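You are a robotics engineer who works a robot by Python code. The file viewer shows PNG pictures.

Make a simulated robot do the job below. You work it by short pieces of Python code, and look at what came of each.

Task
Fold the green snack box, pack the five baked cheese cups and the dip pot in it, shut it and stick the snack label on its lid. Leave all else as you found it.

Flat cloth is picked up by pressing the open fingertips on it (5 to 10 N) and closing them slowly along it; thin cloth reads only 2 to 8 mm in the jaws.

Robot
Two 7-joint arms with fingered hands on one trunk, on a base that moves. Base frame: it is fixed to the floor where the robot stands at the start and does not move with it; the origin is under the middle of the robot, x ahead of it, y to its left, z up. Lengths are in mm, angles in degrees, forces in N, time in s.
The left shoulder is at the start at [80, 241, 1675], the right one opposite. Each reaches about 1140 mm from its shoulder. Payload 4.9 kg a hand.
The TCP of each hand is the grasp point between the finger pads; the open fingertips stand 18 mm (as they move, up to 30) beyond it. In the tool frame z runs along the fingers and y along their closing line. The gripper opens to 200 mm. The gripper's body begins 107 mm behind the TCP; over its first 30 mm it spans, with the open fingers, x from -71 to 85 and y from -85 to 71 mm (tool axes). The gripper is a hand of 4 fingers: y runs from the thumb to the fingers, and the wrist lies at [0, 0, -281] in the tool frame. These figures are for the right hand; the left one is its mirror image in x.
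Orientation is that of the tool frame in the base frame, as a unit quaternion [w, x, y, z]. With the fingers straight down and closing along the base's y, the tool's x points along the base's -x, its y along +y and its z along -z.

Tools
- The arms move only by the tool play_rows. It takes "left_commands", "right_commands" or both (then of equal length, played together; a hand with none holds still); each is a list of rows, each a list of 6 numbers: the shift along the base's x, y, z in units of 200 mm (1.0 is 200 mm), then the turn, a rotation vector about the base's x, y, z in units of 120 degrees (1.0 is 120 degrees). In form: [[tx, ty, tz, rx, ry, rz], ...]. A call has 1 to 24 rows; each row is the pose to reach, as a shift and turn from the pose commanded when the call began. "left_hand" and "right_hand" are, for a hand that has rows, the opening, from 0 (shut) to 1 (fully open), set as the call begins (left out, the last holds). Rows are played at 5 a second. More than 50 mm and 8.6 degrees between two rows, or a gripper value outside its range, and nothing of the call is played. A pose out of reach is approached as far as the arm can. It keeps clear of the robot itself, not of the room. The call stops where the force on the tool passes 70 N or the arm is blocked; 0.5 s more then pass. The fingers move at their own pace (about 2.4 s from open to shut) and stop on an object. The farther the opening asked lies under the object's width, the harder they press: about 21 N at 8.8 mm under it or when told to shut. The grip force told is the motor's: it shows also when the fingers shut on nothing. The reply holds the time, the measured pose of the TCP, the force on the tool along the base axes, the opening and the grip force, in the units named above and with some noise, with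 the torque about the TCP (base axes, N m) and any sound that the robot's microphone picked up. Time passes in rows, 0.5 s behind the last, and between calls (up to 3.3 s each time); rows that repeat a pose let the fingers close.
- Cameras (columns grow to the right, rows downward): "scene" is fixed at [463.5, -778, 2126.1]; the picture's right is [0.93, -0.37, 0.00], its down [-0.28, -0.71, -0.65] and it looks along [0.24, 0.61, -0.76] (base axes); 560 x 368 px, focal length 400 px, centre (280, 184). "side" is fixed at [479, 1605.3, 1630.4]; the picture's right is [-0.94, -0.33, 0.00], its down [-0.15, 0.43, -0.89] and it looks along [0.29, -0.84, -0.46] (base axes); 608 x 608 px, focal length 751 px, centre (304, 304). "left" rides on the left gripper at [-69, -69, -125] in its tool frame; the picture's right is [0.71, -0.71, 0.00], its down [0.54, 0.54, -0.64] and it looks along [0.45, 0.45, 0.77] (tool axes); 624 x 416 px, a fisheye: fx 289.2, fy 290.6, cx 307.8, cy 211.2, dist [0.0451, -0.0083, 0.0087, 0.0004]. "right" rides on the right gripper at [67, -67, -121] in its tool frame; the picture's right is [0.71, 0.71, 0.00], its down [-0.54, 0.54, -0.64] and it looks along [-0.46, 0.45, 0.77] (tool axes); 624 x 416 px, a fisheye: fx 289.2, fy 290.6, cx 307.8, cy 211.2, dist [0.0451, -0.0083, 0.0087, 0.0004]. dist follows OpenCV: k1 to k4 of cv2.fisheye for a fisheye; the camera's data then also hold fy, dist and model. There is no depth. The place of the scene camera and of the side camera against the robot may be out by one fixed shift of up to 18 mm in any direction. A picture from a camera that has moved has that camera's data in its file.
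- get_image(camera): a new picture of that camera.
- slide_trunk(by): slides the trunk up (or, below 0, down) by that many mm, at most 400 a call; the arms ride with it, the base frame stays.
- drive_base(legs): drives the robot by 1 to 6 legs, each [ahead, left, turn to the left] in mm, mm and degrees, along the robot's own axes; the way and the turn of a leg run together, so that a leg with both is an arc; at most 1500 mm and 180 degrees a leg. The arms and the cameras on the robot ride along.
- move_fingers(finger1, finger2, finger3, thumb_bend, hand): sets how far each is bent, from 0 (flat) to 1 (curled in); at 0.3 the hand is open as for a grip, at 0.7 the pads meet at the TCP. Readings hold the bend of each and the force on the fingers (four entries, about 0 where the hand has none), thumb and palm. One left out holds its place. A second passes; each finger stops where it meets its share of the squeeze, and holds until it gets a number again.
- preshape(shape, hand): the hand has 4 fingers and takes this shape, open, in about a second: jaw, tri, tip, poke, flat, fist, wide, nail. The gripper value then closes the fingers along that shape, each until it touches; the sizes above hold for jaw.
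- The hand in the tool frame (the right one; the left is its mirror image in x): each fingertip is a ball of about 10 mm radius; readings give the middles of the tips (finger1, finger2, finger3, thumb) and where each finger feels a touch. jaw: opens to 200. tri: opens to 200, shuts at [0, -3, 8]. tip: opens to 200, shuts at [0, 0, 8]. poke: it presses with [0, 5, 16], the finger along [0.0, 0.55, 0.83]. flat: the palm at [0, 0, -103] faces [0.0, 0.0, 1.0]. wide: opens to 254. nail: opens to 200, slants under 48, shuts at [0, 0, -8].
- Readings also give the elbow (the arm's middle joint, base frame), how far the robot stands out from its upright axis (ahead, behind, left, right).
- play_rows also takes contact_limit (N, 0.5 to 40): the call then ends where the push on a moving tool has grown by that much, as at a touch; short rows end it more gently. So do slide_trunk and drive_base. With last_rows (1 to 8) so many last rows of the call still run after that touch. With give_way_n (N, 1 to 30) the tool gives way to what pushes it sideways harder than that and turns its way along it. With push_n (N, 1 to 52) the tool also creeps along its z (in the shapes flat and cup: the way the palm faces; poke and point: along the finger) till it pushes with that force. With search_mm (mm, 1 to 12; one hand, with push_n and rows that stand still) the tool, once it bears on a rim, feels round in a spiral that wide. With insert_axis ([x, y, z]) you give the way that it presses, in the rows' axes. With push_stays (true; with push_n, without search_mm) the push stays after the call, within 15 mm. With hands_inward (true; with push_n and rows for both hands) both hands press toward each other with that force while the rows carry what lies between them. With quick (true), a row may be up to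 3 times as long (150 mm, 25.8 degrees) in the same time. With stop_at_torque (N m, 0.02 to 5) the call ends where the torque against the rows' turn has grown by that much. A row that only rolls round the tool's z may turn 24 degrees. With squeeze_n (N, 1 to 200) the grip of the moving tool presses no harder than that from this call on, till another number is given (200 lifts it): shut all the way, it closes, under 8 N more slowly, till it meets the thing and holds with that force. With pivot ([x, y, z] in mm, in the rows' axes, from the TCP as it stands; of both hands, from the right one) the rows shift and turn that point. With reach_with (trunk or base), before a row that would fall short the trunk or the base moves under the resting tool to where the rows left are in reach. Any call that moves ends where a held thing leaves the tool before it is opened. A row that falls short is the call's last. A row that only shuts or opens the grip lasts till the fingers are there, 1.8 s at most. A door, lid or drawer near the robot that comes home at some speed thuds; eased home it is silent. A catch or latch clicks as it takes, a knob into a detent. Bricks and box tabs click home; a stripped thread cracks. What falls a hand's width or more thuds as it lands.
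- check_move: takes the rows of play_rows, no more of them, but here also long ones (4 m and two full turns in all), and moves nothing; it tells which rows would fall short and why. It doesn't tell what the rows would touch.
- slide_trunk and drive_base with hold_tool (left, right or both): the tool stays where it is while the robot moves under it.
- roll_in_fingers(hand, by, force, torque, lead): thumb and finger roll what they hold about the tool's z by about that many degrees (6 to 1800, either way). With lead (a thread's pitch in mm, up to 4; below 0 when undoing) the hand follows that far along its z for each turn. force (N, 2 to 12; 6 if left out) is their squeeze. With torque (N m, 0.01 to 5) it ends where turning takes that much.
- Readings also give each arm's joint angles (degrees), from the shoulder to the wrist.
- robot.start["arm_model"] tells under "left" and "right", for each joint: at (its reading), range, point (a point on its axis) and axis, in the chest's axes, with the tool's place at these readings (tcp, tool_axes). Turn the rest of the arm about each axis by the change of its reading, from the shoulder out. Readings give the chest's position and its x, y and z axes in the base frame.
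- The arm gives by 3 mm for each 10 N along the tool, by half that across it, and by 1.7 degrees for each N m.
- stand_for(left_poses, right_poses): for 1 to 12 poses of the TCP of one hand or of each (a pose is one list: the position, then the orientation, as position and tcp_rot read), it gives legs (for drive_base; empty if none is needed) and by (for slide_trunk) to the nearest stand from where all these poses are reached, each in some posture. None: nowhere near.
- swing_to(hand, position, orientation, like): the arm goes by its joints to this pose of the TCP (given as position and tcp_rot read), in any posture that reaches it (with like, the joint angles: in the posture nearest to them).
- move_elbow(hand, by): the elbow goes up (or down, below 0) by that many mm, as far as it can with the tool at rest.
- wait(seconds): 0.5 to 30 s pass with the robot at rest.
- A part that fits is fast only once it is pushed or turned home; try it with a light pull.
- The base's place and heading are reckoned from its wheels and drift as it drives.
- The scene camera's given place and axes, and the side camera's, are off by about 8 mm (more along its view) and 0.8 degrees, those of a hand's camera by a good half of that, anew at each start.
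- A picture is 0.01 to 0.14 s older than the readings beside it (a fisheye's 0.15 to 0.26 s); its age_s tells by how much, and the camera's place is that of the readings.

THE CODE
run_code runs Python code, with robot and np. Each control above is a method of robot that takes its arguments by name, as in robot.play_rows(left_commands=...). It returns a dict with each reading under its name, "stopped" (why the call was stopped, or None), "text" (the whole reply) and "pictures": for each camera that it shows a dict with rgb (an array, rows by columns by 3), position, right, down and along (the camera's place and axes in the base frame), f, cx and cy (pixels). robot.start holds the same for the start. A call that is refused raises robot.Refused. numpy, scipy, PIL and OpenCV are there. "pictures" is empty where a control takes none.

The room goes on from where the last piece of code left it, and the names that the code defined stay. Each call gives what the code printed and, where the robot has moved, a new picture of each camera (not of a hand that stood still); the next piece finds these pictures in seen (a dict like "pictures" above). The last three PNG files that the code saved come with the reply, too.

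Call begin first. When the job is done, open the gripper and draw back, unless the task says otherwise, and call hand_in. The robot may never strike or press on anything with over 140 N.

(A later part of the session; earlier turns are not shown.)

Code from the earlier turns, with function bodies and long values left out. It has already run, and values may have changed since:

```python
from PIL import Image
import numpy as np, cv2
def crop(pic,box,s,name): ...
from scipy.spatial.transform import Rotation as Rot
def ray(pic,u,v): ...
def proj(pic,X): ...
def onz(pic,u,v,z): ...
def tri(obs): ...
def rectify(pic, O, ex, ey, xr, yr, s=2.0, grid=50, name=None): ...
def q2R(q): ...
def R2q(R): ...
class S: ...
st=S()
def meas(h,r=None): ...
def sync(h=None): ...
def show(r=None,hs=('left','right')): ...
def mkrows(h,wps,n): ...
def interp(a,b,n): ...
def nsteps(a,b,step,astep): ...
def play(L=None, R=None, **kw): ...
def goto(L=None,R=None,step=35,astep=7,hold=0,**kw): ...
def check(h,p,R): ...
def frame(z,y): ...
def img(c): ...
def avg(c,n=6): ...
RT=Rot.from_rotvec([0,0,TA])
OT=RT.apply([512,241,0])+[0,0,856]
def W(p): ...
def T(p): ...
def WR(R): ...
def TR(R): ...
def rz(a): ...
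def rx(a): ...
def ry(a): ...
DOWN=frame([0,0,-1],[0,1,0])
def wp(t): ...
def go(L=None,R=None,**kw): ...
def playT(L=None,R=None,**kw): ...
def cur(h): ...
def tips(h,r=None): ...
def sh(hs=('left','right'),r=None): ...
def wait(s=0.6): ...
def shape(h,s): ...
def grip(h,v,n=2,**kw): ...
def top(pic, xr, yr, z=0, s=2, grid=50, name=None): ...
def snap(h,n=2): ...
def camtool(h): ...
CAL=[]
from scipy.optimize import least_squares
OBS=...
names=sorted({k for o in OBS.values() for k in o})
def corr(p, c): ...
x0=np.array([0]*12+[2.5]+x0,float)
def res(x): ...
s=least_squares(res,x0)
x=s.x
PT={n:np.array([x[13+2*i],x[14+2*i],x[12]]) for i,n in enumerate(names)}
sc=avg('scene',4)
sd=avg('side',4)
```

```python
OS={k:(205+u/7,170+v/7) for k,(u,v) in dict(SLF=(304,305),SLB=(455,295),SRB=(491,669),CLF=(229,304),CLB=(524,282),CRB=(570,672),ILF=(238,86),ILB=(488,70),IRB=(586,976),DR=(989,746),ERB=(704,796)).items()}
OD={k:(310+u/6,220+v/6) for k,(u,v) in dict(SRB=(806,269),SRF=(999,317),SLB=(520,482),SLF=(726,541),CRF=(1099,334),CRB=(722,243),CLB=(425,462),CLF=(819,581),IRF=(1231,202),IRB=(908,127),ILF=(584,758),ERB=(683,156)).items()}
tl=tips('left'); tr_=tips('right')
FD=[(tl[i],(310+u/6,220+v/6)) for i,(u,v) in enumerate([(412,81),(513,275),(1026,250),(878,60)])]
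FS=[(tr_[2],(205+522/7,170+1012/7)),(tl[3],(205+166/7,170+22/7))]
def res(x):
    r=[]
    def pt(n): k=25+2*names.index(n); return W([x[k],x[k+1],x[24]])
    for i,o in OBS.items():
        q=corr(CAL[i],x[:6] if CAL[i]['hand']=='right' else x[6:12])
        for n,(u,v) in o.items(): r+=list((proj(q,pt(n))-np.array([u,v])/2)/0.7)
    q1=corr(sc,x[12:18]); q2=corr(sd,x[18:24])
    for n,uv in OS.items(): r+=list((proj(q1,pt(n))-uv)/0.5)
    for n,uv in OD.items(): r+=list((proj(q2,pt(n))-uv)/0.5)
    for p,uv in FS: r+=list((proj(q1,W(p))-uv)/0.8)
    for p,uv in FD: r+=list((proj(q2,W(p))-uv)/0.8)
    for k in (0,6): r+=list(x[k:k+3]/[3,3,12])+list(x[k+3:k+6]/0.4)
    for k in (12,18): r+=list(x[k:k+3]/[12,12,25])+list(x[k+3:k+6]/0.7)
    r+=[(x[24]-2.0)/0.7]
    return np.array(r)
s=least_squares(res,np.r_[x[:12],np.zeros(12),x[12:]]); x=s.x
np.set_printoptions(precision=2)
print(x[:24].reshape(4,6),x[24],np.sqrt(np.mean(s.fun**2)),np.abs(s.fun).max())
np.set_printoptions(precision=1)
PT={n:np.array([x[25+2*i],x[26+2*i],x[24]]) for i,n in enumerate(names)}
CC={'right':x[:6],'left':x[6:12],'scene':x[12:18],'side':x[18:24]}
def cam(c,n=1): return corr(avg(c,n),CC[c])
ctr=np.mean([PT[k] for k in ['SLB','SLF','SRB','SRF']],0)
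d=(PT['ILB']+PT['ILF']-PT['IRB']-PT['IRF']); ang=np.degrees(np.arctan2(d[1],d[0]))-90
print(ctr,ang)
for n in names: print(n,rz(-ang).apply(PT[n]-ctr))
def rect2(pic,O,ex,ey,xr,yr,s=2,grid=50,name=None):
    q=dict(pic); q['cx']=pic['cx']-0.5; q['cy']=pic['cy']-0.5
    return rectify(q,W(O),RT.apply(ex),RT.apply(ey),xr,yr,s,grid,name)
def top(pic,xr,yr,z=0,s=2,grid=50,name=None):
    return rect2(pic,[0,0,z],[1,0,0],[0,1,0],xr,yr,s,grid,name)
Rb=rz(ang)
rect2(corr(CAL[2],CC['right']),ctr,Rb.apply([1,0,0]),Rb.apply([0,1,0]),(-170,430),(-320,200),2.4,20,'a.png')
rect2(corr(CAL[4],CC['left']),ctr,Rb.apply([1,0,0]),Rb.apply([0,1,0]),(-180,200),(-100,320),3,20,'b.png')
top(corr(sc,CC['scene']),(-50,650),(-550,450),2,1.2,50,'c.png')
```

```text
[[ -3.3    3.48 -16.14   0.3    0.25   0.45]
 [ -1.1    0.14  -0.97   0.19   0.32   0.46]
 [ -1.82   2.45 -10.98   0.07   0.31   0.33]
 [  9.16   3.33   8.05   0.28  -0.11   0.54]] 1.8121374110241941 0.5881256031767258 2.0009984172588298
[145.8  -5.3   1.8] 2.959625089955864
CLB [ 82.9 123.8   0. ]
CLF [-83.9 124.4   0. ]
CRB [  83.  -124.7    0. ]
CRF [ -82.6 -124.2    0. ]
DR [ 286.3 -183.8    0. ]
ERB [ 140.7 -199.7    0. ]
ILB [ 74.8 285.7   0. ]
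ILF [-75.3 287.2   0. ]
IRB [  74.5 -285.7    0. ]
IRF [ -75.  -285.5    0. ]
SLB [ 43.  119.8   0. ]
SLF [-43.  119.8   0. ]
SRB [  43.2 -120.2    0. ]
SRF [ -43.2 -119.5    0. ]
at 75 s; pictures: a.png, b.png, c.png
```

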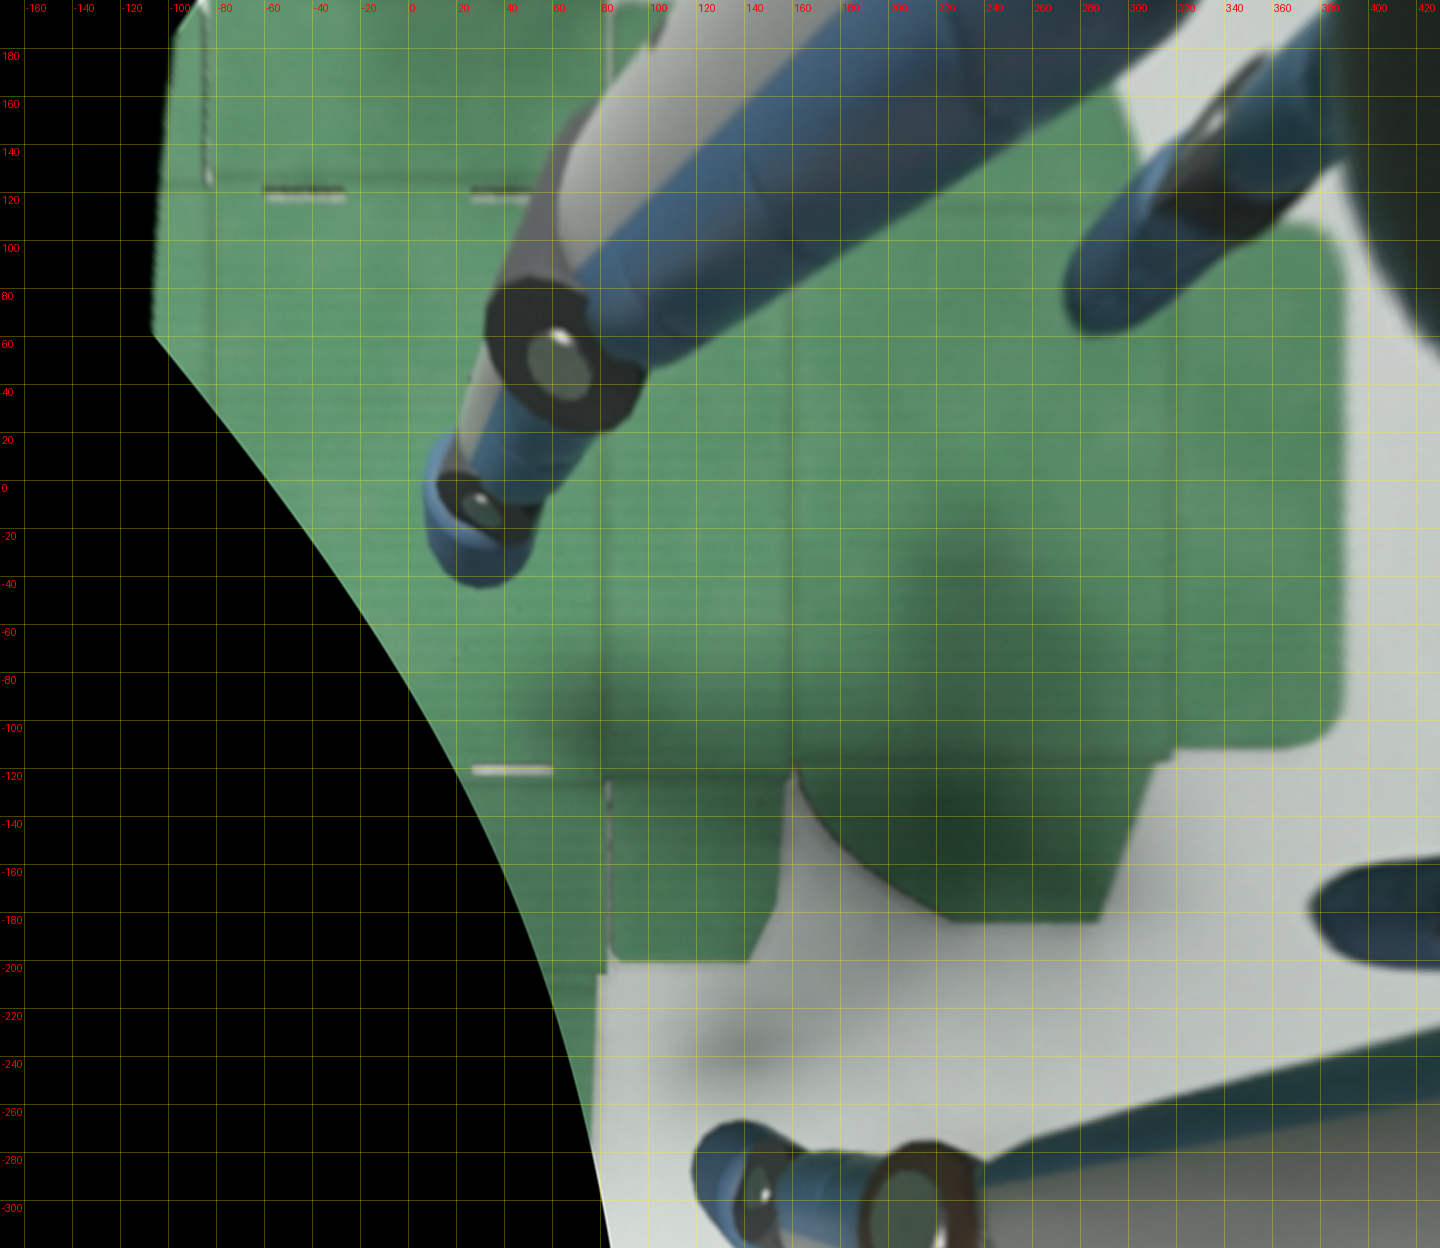

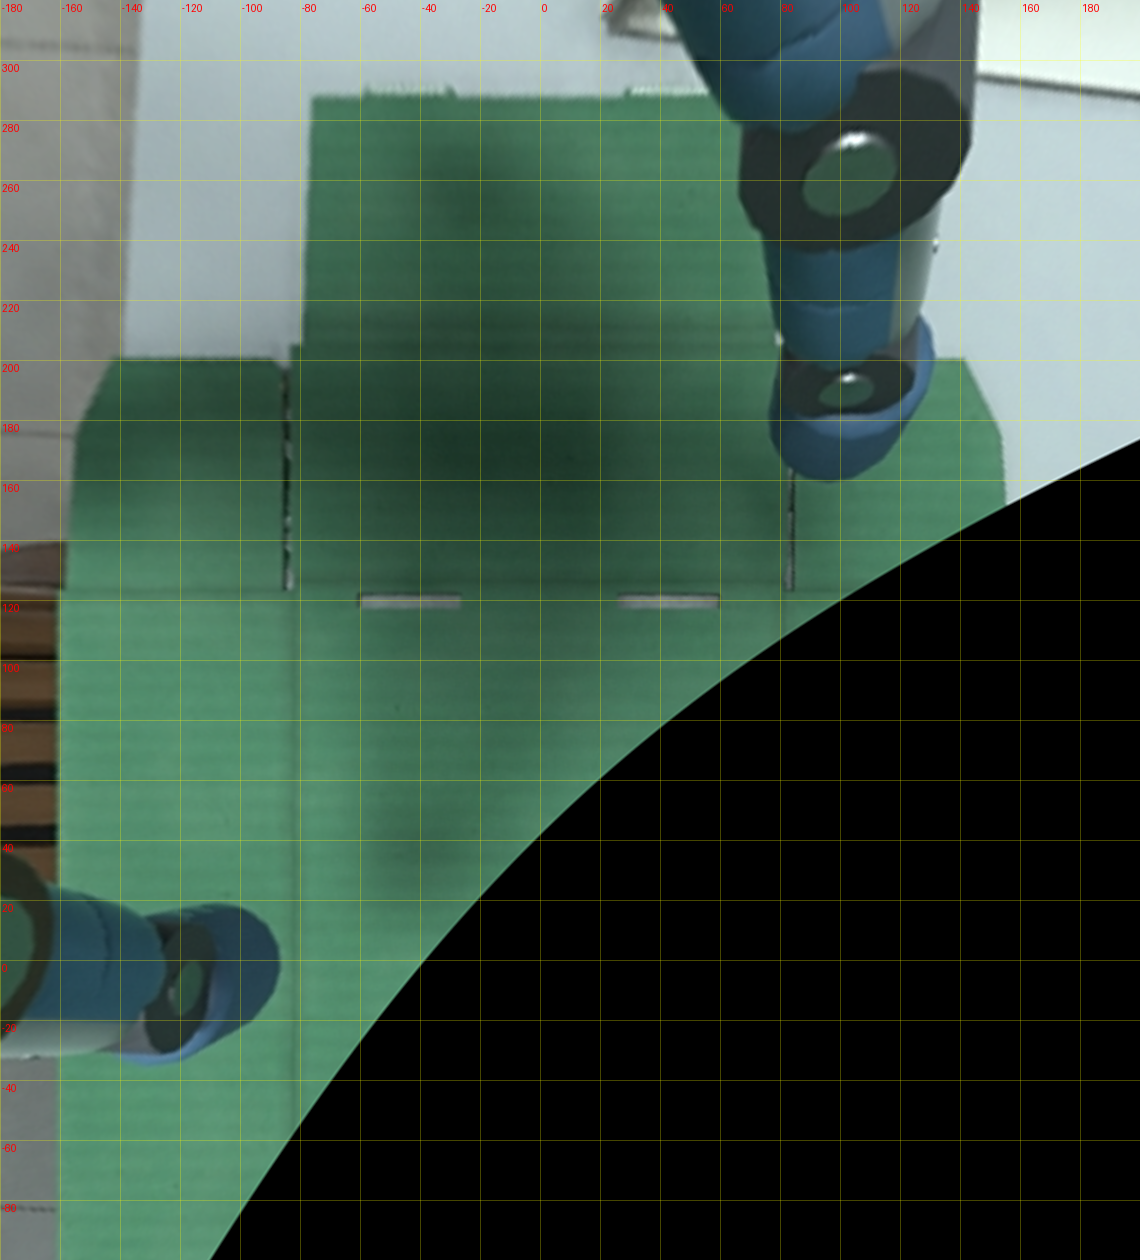

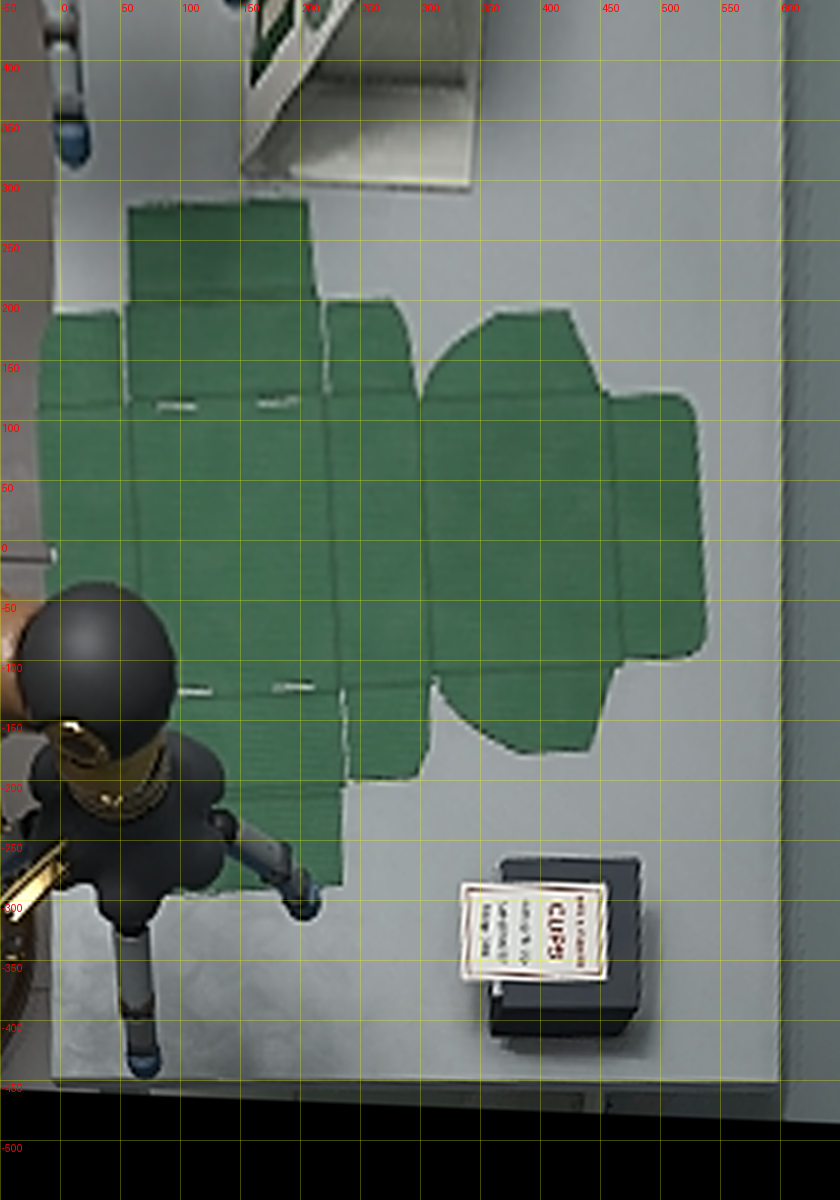

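```python
shape('right','nail')
for v in [0.4,0.25,0.22,0.15,0.08,0.0]:
    grip('right',v,3); wait(0.8); r=st.r
    print(v,r['right_grip_width'],r['right_bend'],r['right_fingertips'])
    if v==0.15: pa=avg('right',2); ps=avg('scene',3)
grip('right',0.2,3)
crop(pa,(180,80,440,340),4,'a.png'); crop(ps,(180,240,300,368),7,'b.png')
```

```text
0.4 79.0 [0.0, 0.54, 0.0, 0.54] [[143.4, 0.1, -11.6], [-0.1, 50.7, 7.9], [-143.0, 0.2, -11.4], [-0.2, -48.7, 7.7]]
0.25 50.5 [0.0, 0.64, 0.0, 0.54] [[142.2, -0.1, -10.9], [0.0, 33.9, -5.4], [-142.8, 0.3, -11.5], [0.8, -35.0, -5.5]]
0.22 46.3 [0.0, 0.66, 0.0, 0.56] [[146.3, 0.1, -12.6], [-0.3, 32.6, -8.0], [-145.4, -0.4, -12.6], [-0.2, -31.7, -7.8]]
0.15 30.2 [0.0, 0.7, 0.0, 0.59] [[146.3, 0.1, -12.6], [0.0, 23.5, -8.6], [-145.4, -0.4, -12.6], [0.9, -24.4, -7.4]]
0.08 16.6 [0.0, 0.73, 0.0, 0.61] [[146.1, -0.2, -13.3], [-0.3, 17.5, -8.5], [-146.4, 0.3, -12.8], [-0.8, -17.5, -8.2]]
0.0 0.0 [0.24, 0.76, 0.24, 0.88] [[118.9, 0.9, 4.8], [-0.5, 7.7, -8.5], [-118.0, 0.6, 4.7], [0.4, -5.9, -9.7]]
at 93 s; pictures: scene, right, side, a.png, b.png
```

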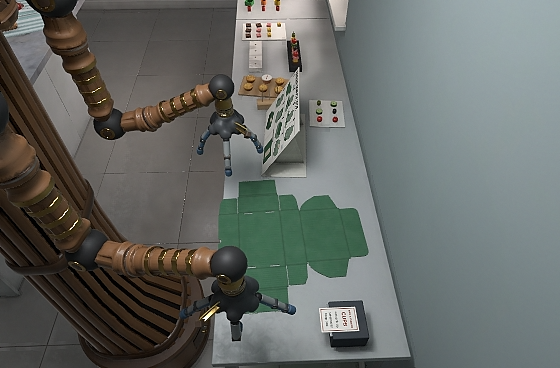

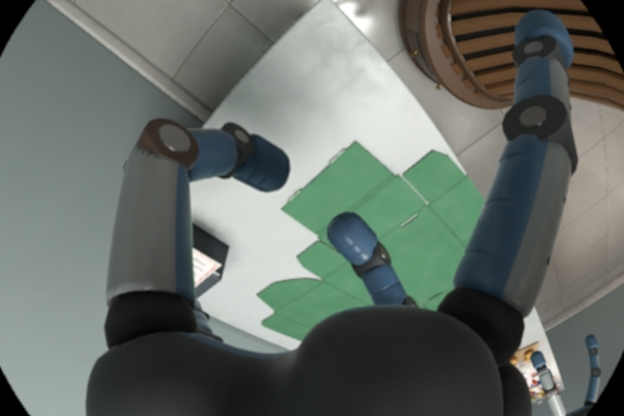

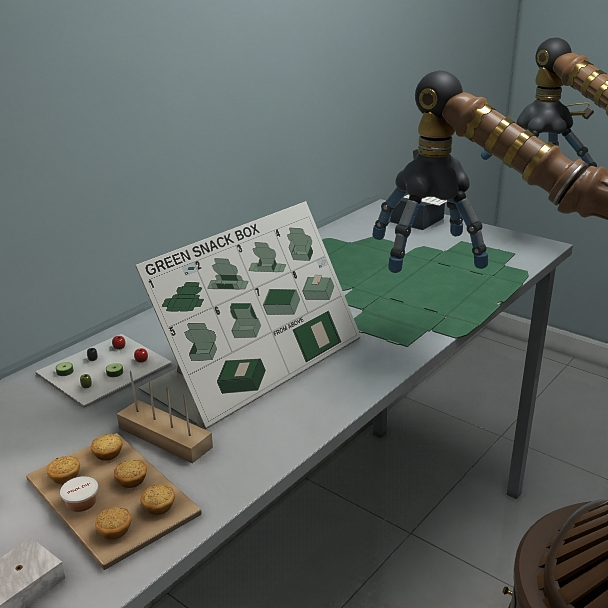

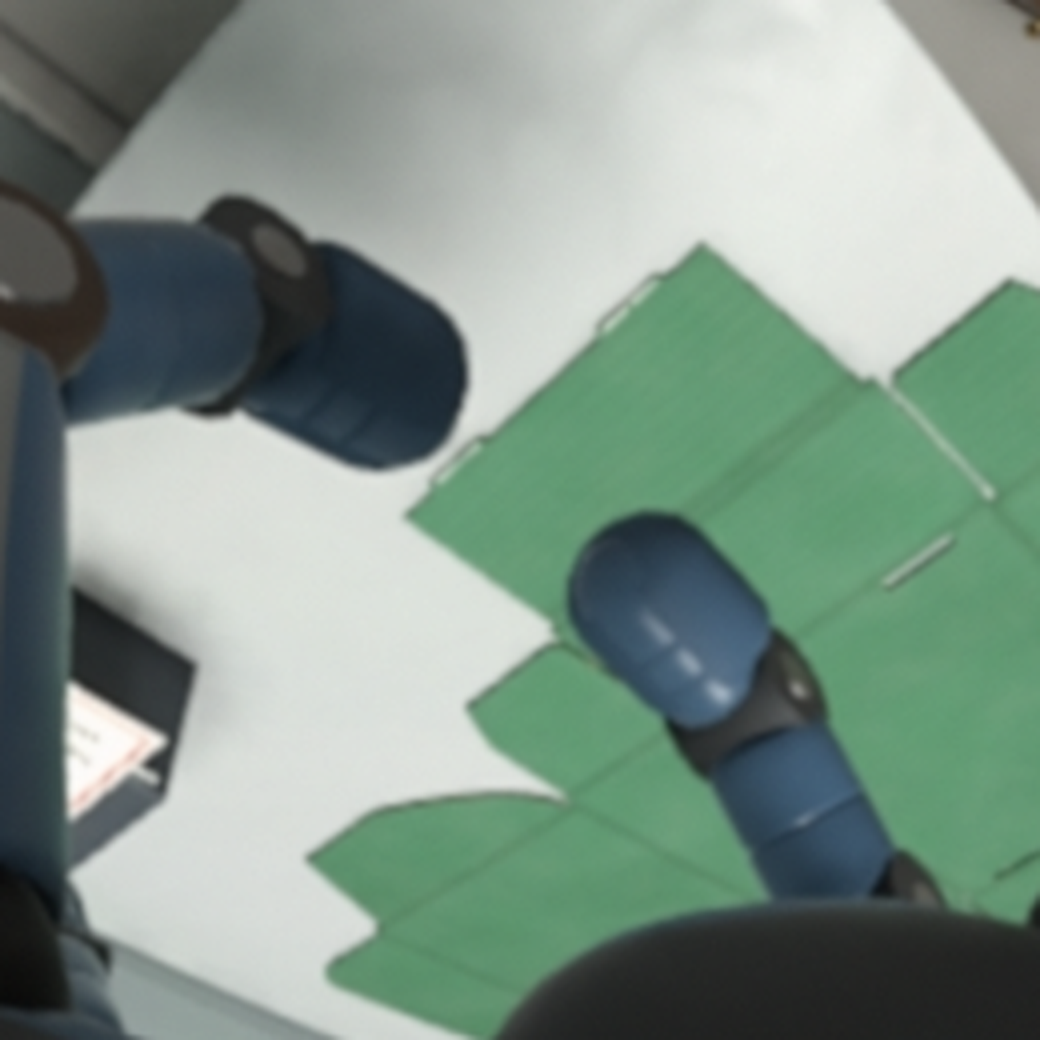

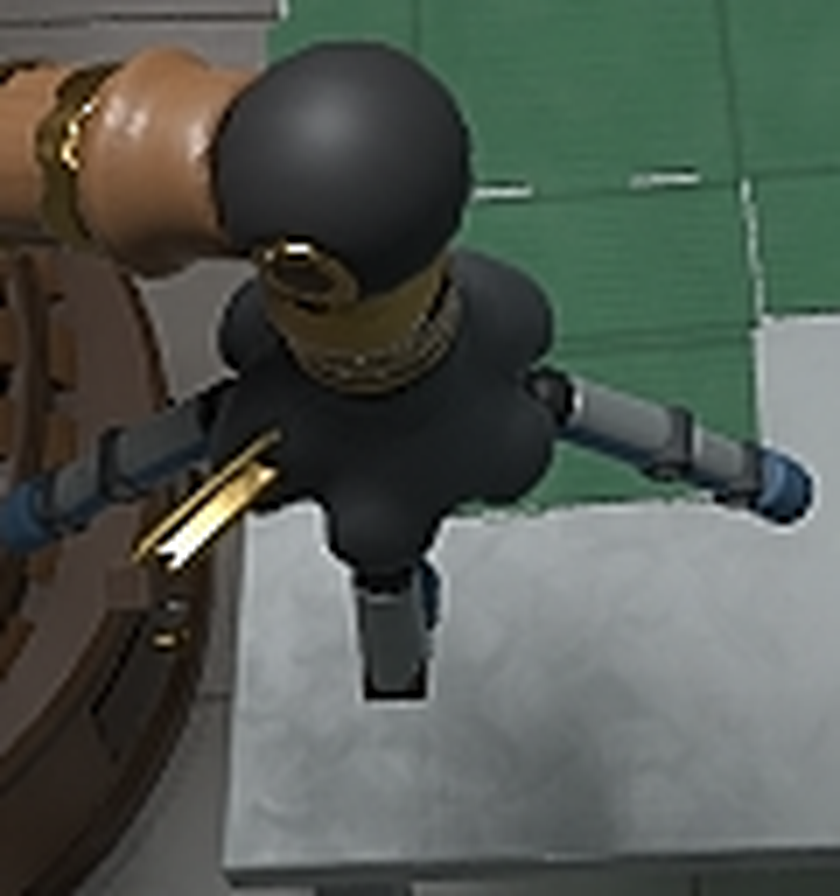

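```python
shape('right','jaw')
def fing(h,f1=None,f2=None,f3=None,th=None,n=1):
    a={k:v for k,v in dict(finger1=f1,finger2=f2,finger3=f3,thumb_bend=th).items() if v is not None}
    for _ in range(n): st.r=robot.move_fingers(hand=h,**a)
    return st.r
go(L=([-60,380,260],rz(25)*DOWN)); wait(); sync()
ims=[]
for b1,b3 in [(0,0.15),(0.3,0.4),(0.5,0.6),(0.68,0.3),(0.8,0.1),(1.0,0.1)]:
    fing('left',b1,0.3,b3,0.3); wait(1.5)
    print(b1,b3,st.r['left_bend'],st.r['left_fingertips'])
    p,R=meas('left'); R=TR(R)
    ims.append(rect2(cam('side',2),T(p),R.apply([1,0,0]),R.apply([0,0,-1]),(-165,165),(-40,220),1.6,20))
Wd=Image.new('RGB',(ims[0].width*3,ims[0].height*2))
for i,m in enumerate(ims): Wd.paste(m,((i%3)*m.width,(i//3)*m.height))
Wd.save('a.png')
fing('left',0.1,1,1,1); wait(2); print(st.r['left_bend'],st.r['left_fingertips'],st.r['left_finger forces'])
p,R=meas('left'); R=TR(R)
rect2(cam('side',2),T(p),R.apply([1,0,0]),R.apply([0,0,-1]),(-165,165),(-40,320),2.5,20,'b.png')
```

```text
0 0.15 [0.01, 0.3, 0.15, 0.3] [[-138.9, -0.1, -10.8], [-0.1, 109.7, 8.0], [132.0, 0.0, -3.2], [0.0, -110.9, 8.6]]
0.3 0.4 [0.3, 0.3, 0.4, 0.31] [[-110.5, -0.2, 8.9], [-0.1, 109.7, 8.0], [86.6, 1.1, 8.1], [0.0, -110.9, 8.6]]
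0.5 0.6 [0.5, 0.3, 0.6, 0.3] [[-60.0, 0.1, 9.1], [-0.1, 109.7, 8.0], [34.9, 0.1, 8.7], [-0.1, -116.3, 7.0]]
0.68 0.3 [0.68, 0.3, 0.3, 0.31] [[-15.5, 0.2, 7.5], [-0.1, 109.7, 8.0], [109.1, 0.3, 7.7], [0.0, -114.3, 7.6]]
0.8 0.1 [0.8, 0.3, 0.11, 0.31] [[10.1, 0.1, -11.1], [-0.1, 109.7, 8.0], [138.1, 0.2, -8.7], [0.1, -114.2, 7.0]]
1.0 0.1 [0.99, 0.3, 0.11, 0.3] [[27.2, 0.0, -54.6], [-0.1, 109.7, 8.0], [138.1, 0.2, -8.7], [0.2, -115.3, 6.9]]
[0.79, 0.7, 0.71, 0.67] [[-0.5, 11.2, -16.1], [0.4, 14.9, 1.5], [17.2, 0.0, -1.6], [0.0, -1.4, -4.2]] [0.0, 0.0, 0.0, 0.0, 0.1, 0.0]
at 121 s; pictures: scene, right, left, side, a.png, b.png
```

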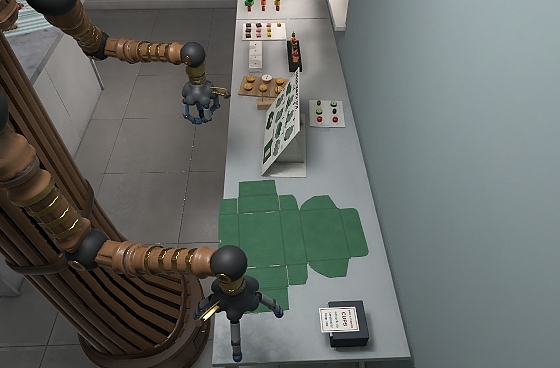

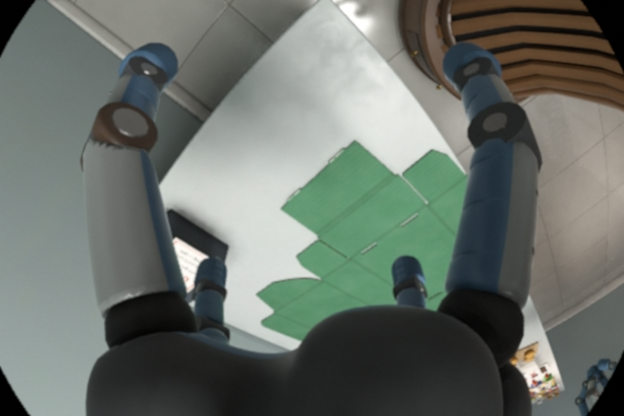

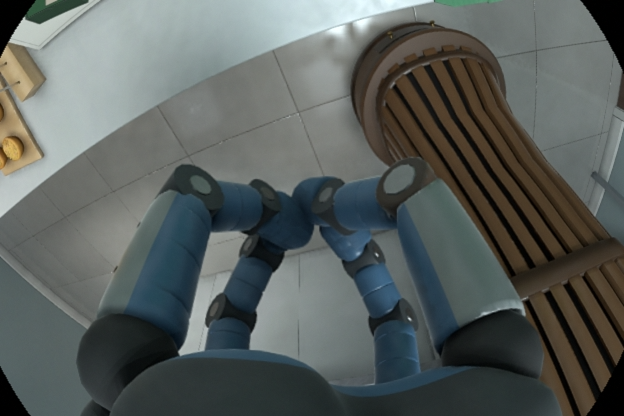

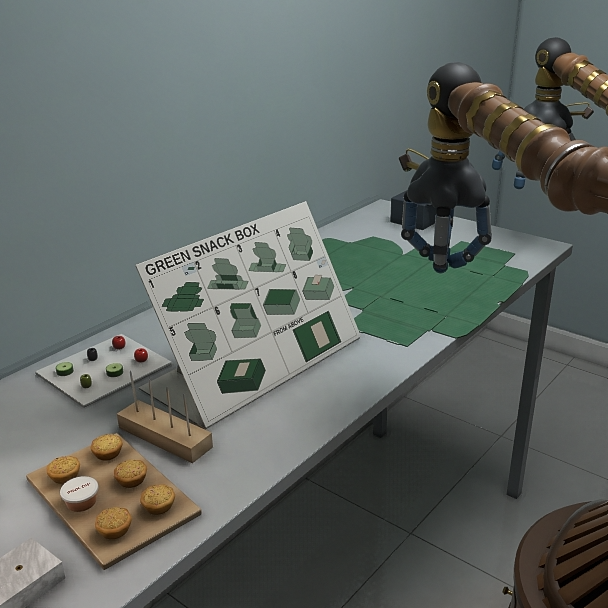

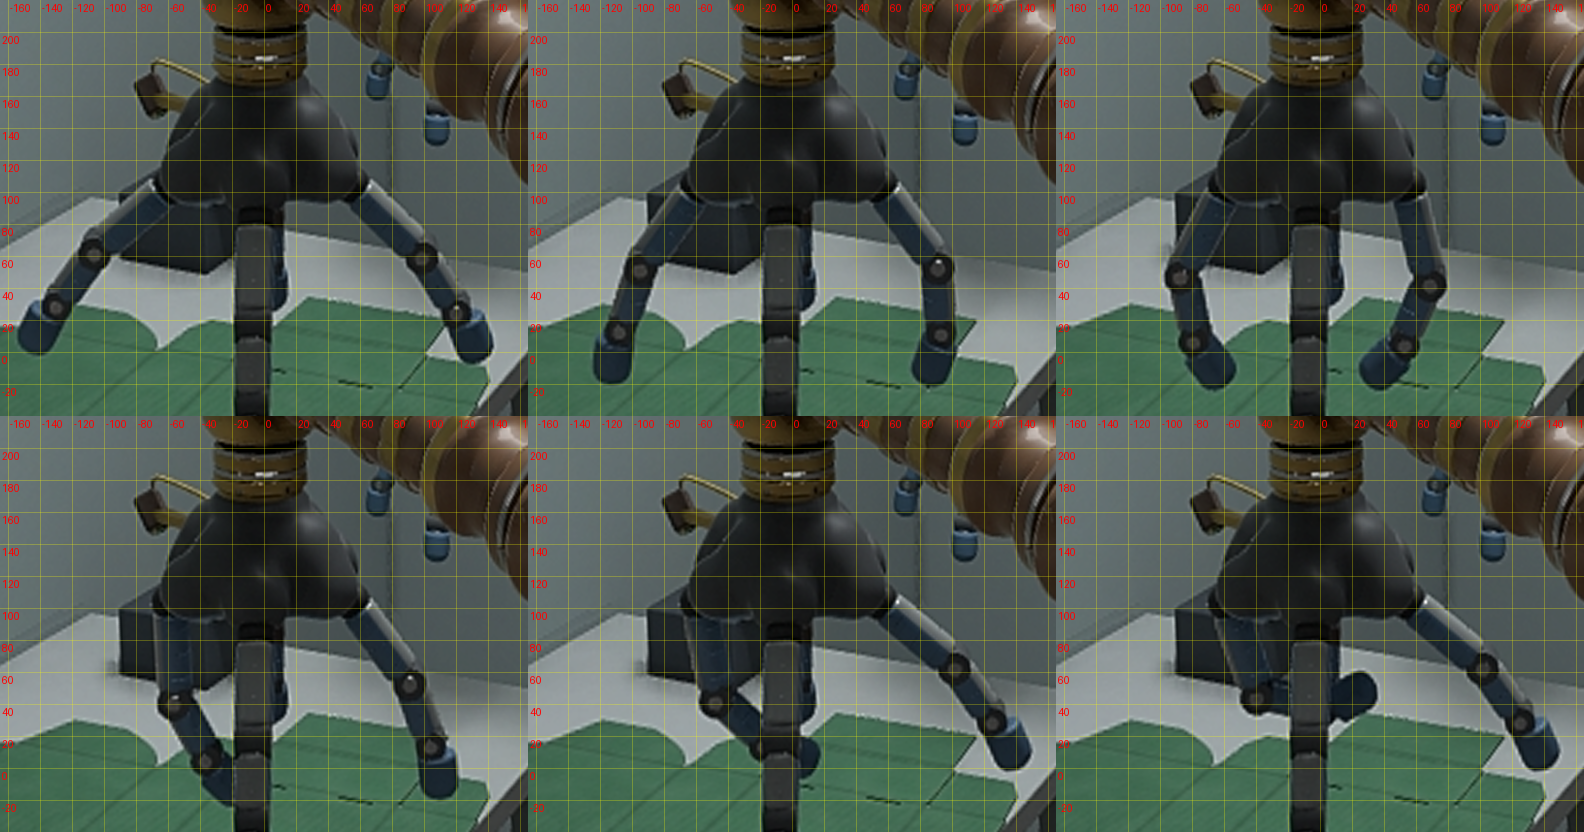

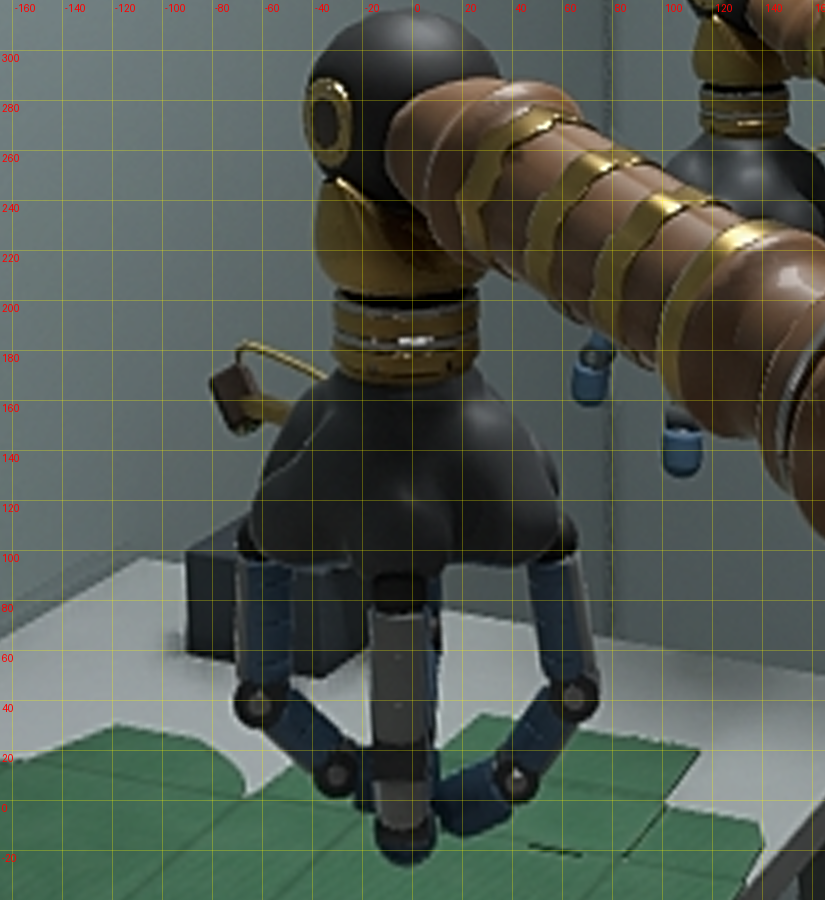

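```python
fing('left',None,0.3,0.3,0.3); wait(1); shape('left','jaw'); wait(1); print(st.r['left_fingertips'])
go(L=([146,-5,120],rz(-45+3)*DOWN),left_hand=0.88); wait(); sync()
go(L=([146,-5,30],None))
go(L=([146,-5,10],None),step=2,contact_limit=5); wait(); sh(['left']); print(st.r.get('left_touch'))
```

```text
[[-110.1, 0.3, 7.9], [0.4, 110.4, 7.9], [110.2, 0.5, 7.3], [0.7, -108.5, 8.1]]
OFF left [-24.6 167.5  53.5]
STOP stopped in row 7 (left hand): the force on the tool changed by as much as was asked; the commanded pose now lies on the row's line, as far along as the tool got
t 134.2 stopped None
  left p [144.1  -5.1  20.3] z [-0.0, 0.0, -1.0] F [ 0.  -0.5  1.2] w 176.6 ff [0.1, 0.0, 2.6, 0.0, 0.0, 0.1] j [-68, 27, 68, 67, -25, -78, 80]
     tips [[238.2, -32.7, 12.2], [171.6, 88.8, 12.4], [50.9, 21.5, 13.6], [116.7, -99.2, 12.5]]
[None, None, [102.4, -0.4, 18.7], None]
at 134 s; pictures: scene, left, side
```

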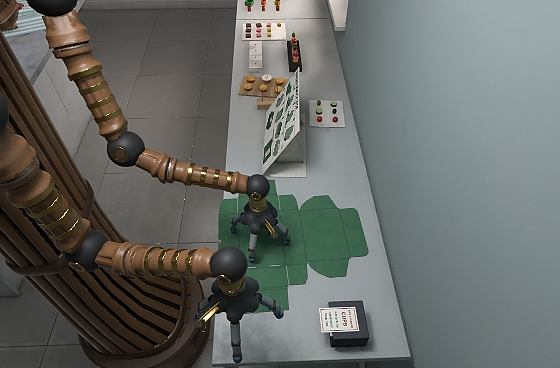

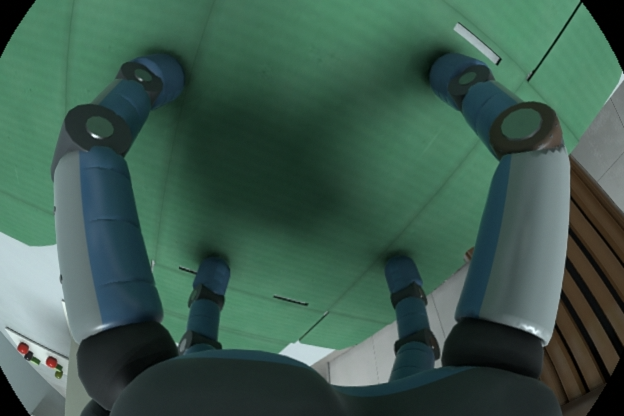

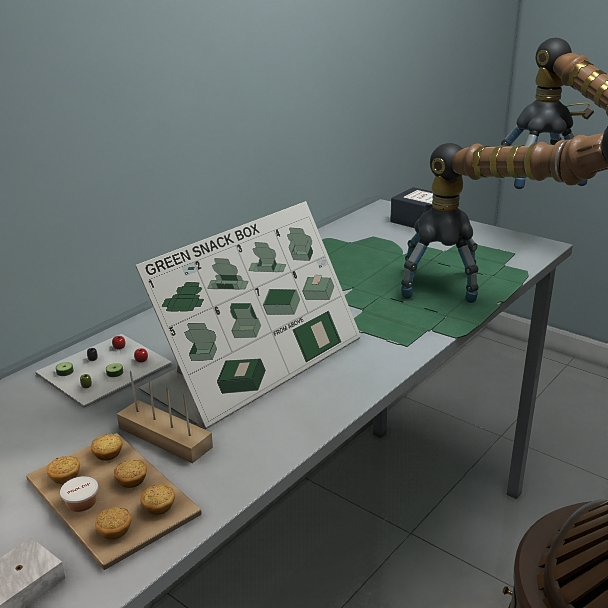

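```python
class Off(Exception): pass
def play(L=None,R=None,**kw):
    n=len(L or R)
    for i in range(0,n,24):
        a={}
        if L: a['left_commands']=mkrows('left',L[i:i+24],0)
        if R: a['right_commands']=mkrows('right',R[i:i+24],0)
        r=robot.play_rows(**a,**kw); st.r=r; off=False
        extra=[l for l in r['text'].split('\n') if not (l.startswith(('left_','right_','time','trunk','robot x','stands','chest')))]
        if extra: print('  >>',' | '.join(extra)[:500])
        for h,Wp in (('left',L),('right',R)):
            if Wp:
                st.cmd[h]=(np.array(Wp[i:i+24][-1][0],float),Wp[i:i+24][-1][1])
                pm,Rm=meas(h); soft='push_n' in kw or 'give_way_n' in kw
                far=np.linalg.norm(pm-st.cmd[h][0])>12 or np.degrees((Rm*st.cmd[h][1].inv()).magnitude())>5
                if far and not r['stopped'] and not soft: off=True; print('OFF',h,pm-st.cmd[h][0])
                if r['stopped'] or soft or far: sync(h)
        if off: raise Off(r['text'][:300])
        if r['stopped']:
            if 'contact_limit' not in kw: raise Off(r['stopped'])
            break
    return st.r
print(T(st.r['left_elbow']),T(st.r['right_elbow']),T(st.r['chest position']))
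go(L=([146,-5,70],None))
st.r=robot.swing_to(hand='left',position=list(W([146,-5,70])),orientation=R2q(WR(rz(-42)*DOWN)),like=[-15,15,-15,85,3,-95,75]); print(st.r['text'][:200])
wait(); sync(); sh(); print(T(st.r['left_elbow']))
```

```text
[-252.8   60.9  423.2] [-301.  -263.7  367.7] [-440.8   -4.7  814.6]
  >> left joints allow a turn about the tool's z of: [270.0, -120.0]
time: 139.7
left_position: [698.5, 4.2, 930.1]
left_tcp_rot: [0.001, 0.512, 0.859, 0.001]
left_wrist_force: [0.0, -0.8, 0.1]
left_moment: [0.02, -0.02, -0.02]
left_grip_width: 175.9
left_gripper_force
t 140.3 stopped None
  left p [145.   -4.1  69.7] z [0.0, 0.0, -1.0] F [-0.2  0.1 -0.1] w 175.9 ff [0.0, 0.0, 0.1, 0.0, 0.1, 0.1] j [-16, 16, -14, 75, 4, -90, 76]
     tips [[217.8, -69.8, 61.6], [210.5, 68.6, 61.8], [72.3, 61.5, 62.0], [79.5, -77.0, 61.9]]
  right p [  88.5 -380.9  199.2] z [0.0, 0.0, -1.0] F [0.1 0.  0. ] w 199.3 ff [0.0, 0.0, 0.0, 0.0, 0.1, 0.1] j [21, 3, -2, 108, 0, -111, -107]
     tips [[-21.2, -381.2, 192.0], [88.3, -272.3, 191.0], [198.9, -380.7, 190.8], [89.6, -491.2, 192.0]]
[-221.8  191.8  395.3]
at 140 s; pictures: scene, left, side
```

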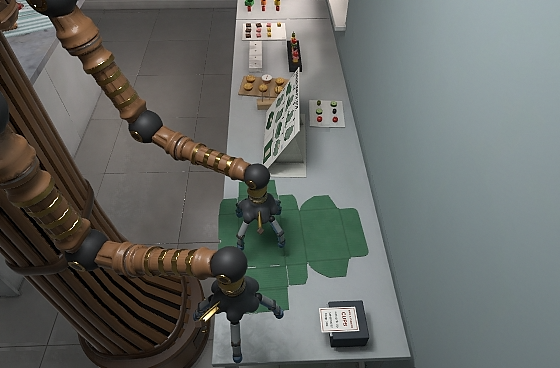

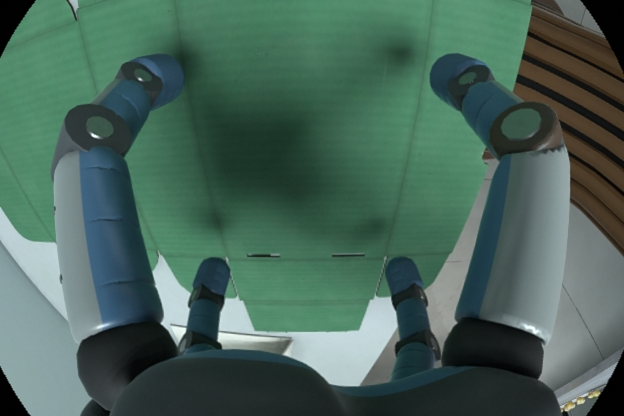

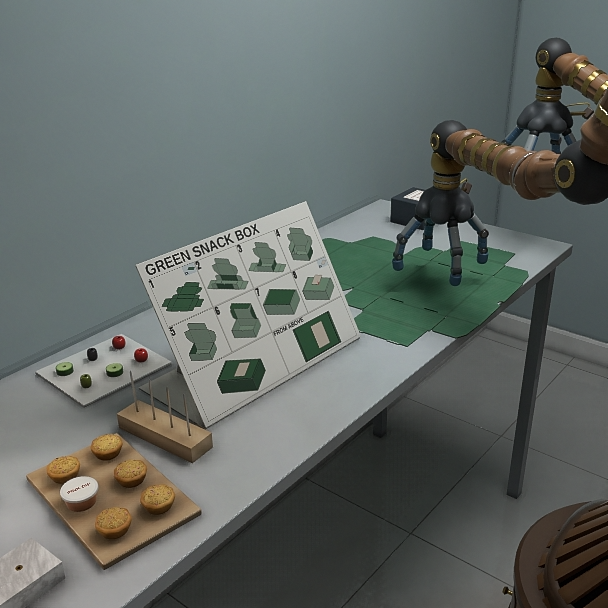

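```python
go(L=([146,-5,28],None))
go(L=([146,-5,10],None),step=2,contact_limit=5); wait(); sh(['left'])
p,R=cur('left')
go(L=(p-[0,0,2],None),hold=2); sh(['left'])
p,R=cur('left')
go(L=(p+[-31,-40,0],rz(-3)*R),step=6,hold=2); sh(['left'])
top(cam('scene',2),(-100,650),(-550,450),2,1.2,50,'c.png')
```

```text
>> left joints allow a turn about the tool's z of: [290.0, -100.0]
  >> left joints allow a turn about the tool's z of: [290.0, -100.0] | stopped in row 6 (left hand): the force on the tool changed by as much as was asked; the commanded pose now lies on the row's line, as far along as the tool got
t 143.4 stopped None
  left p [145.9  -5.3  21.2] z [0.0, 0.0, -1.0] F [-0.2  0.3  0.1] w 176.0 ff [0.0, 0.0, 0.0, 0.1, 0.1, 0.0] j [-17, 17, -14, 66, 4, -82, 76]
     tips [[218.8, -71.0, 13.3], [211.4, 67.4, 13.4], [73.2, 60.3, 13.3], [80.5, -78.2, 13.3]]
  >> left joints allow a turn about the tool's z of: [290.0, -100.0]
t 144.1 stopped None
  left p [146.5  -5.4  20.9] z [0.0, 0.0, -1.0] F [-0.5 -0.1  4.1] w 176.3 ff [2.1, 0.1, 3.2, 0.1, 0.2, 0.0] j [-17, 17, -14, 66, 4, -82, 76]
     tips [[219.3, -71.1, 13.0], [212.0, 67.3, 13.1], [73.8, 60.2, 13.0], [81.1, -78.3, 13.0]]
  >> left joints allow a turn about the tool's z of: [290.0, -100.0]
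t 146.6 stopped None
  left p [116.5 -46.5  20.6] z [0.0, 0.0, -1.0] F [0.6 1.3 5.3] w 176.4 ff [2.9, 0.1, 2.6, 0.1, 0.0, 0.0] j [-20, 16, -16, 68, 4, -83, 79]
     tips [[185.7, -116.1, 13.1], [185.7, 22.6, 12.7], [47.3, 22.7, 11.3], [47.4, -115.9, 12.8]]
at 147 s; pictures: scene, left, side, c.png
```

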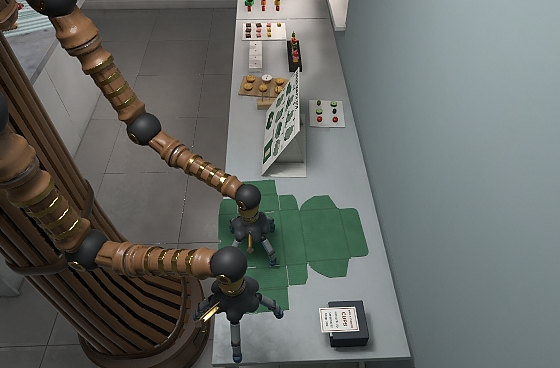

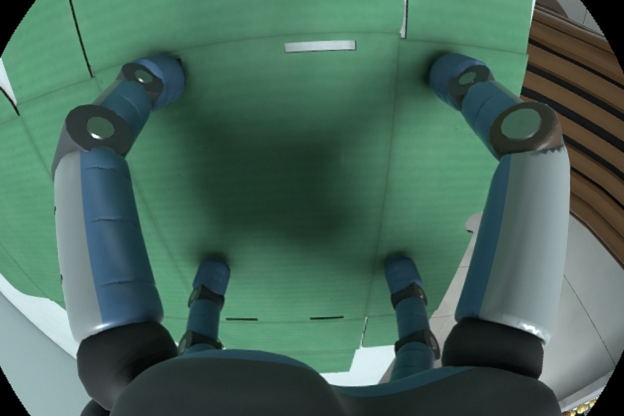

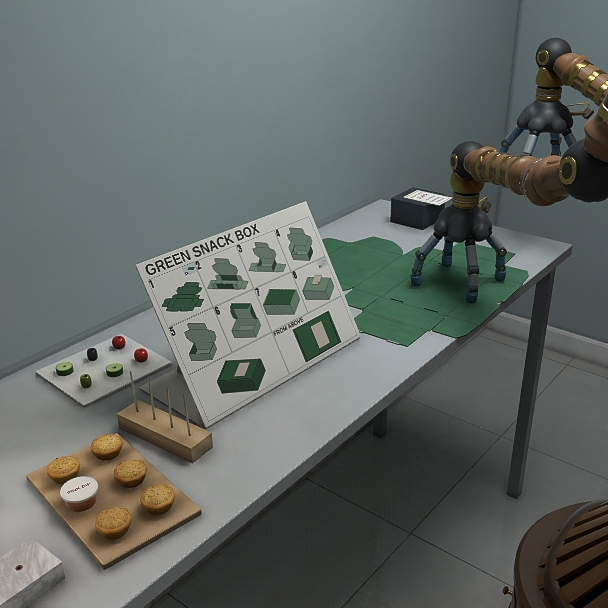

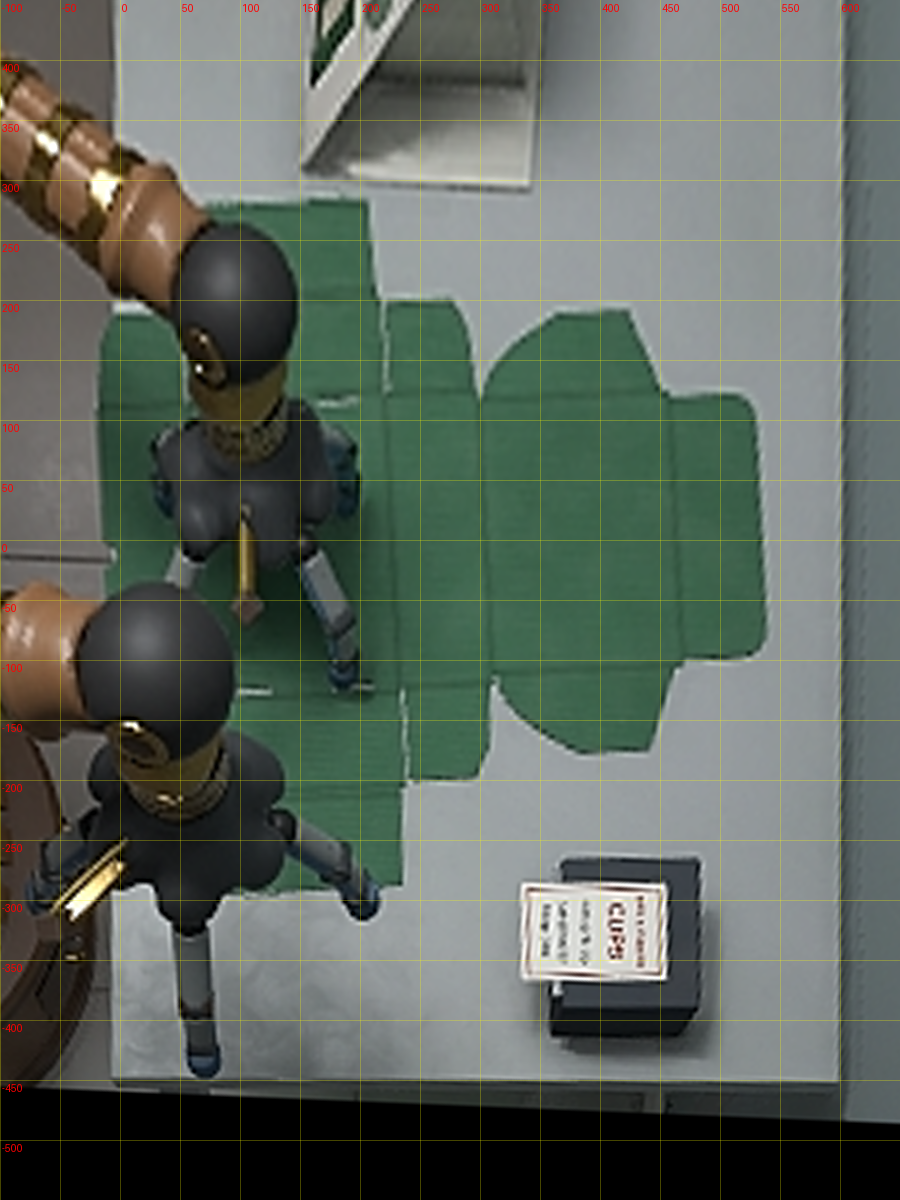

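```python
_play=play
import builtins
def play(L=None,R=None,**kw):
    n=len(L or R)
    for i in range(0,n,24):
        a={}
        if L: a['left_commands']=mkrows('left',L[i:i+24],0)
        if R: a['right_commands']=mkrows('right',R[i:i+24],0)
        r=robot.play_rows(**a,**kw); st.r=r; off=False
        extra=[l for l in r['text'].split('\n') if not (l.startswith(('left_','right_','time','trunk','robot x','stands','chest','left joints','right joints')))]
        if extra: print('  >>',' | '.join(extra)[:400].replace("; the commanded pose now lies on the row's line, as far along as the tool got",''))
        for h,Wp in (('left',L),('right',R)):
            if Wp:
                st.cmd[h]=(np.array(Wp[i:i+24][-1][0],float),Wp[i:i+24][-1][1])
                pm,Rm=meas(h); soft='push_n' in kw or 'give_way_n' in kw
                far=np.linalg.norm(pm-st.cmd[h][0])>12 or np.degrees((Rm*st.cmd[h][1].inv()).magnitude())>5
                if far and not r['stopped'] and not soft: off=True; print('OFF',h,pm-st.cmd[h][0])
                if r['stopped'] or soft or far: sync(h)
        if off: raise Off(r['text'][:300])
        if r['stopped']:
            if 'contact_limit' not in kw: raise Off(r['stopped'])
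            break
    return st.r
go(L=([116,-46,40],None)); go(L=([146,-5,30],rz(-42)*DOWN)); wait(); sync()
go(L=([146,-5,15.5],None),step=3,hold=2); sh(['left']); print(st.r.get('left_touch'))
p,R=cur('left')
for k in range(1,5):
    go(L=(p+[-4*k,0,0],R),step=4); sh(['left'])
print(st.r.get('left_touch'))
top(cam('scene',2),(-100,650),(-550,450),2,1.2,50,'c.png')
```

```text
t 150.3 stopped None
  left p [145.9  -5.5  20.6] z [0.01, -0.0, -1.0] F [-1.   0.9 10.6] w 175.3 ff [2.5, 3.3, 3.0, 0.0, 1.9, 0.0] j [-17, 17, -14, 66, 4, -82, 76]
     tips [[218.0, -70.9, 12.8], [211.4, 67.2, 12.8], [73.7, 59.9, 12.5], [80.5, -78.4, 12.7]]
[[-103.4, -1.9, 18.4], [1.7, 103.8, 18.7], [104.2, -3.2, 16.7], [1.8, -103.9, 16.7]]
t 151.2 stopped None
  left p [144.9  -6.   20.2] z [0.0, 0.0, -1.0] F [3.4 1.4 8.5] w 175.9 ff [3.5, 0.0, 4.8, 0.0, 0.2, 0.0] j [-17, 17, -14, 66, 4, -82, 76]
     tips [[218.9, -71.6, 11.9], [211.1, 65.5, 11.7], [73.9, 60.6, 12.7], [79.3, -78.8, 12.4]]
t 151.9 stopped None
  left p [140.4  -5.   20.3] z [0.0, 0.0, -1.0] F [4.1 0.5 8.3] w 176.0 ff [3.1, 0.1, 4.7, 0.1, 0.1, 0.0] j [-18, 16, -14, 67, 4, -82, 77]
     tips [[214.0, -72.1, 12.5], [205.9, 67.0, 12.4], [69.4, 61.6, 12.8], [74.8, -77.7, 12.5]]
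t 152.6 stopped None
  left p [136.2  -5.7  20.2] z [0.0, 0.0, -1.0] F [ 3.8  0.7 11.1] w 175.2 ff [4.6, 0.0, 5.4, 0.0, 0.4, 0.0] j [-18, 16, -14, 68, 4, -83, 77]
     tips [[209.1, -71.4, 10.8], [201.7, 66.3, 12.3], [63.3, 59.7, 13.0], [70.6, -78.4, 12.4]]
t 153.4 stopped None
  left p [131.9  -6.   20.7] z [0.0, 0.0, -1.0] F [ 4.   0.8 10.2] w 176.7 ff [5.3, 0.0, 4.8, 0.1, 0.0, 0.0] j [-18, 15, -14, 68, 3, -83, 77]
     tips [[204.8, -71.6, 11.2], [197.7, 66.4, 13.0], [60.0, 59.8, 11.9], [66.2, -78.7, 12.8]]
[[-104.6, -0.7, 18.6], None, [104.7, 0.2, 19.5], None]
at 153 s; pictures: scene, left, side, c.png
```

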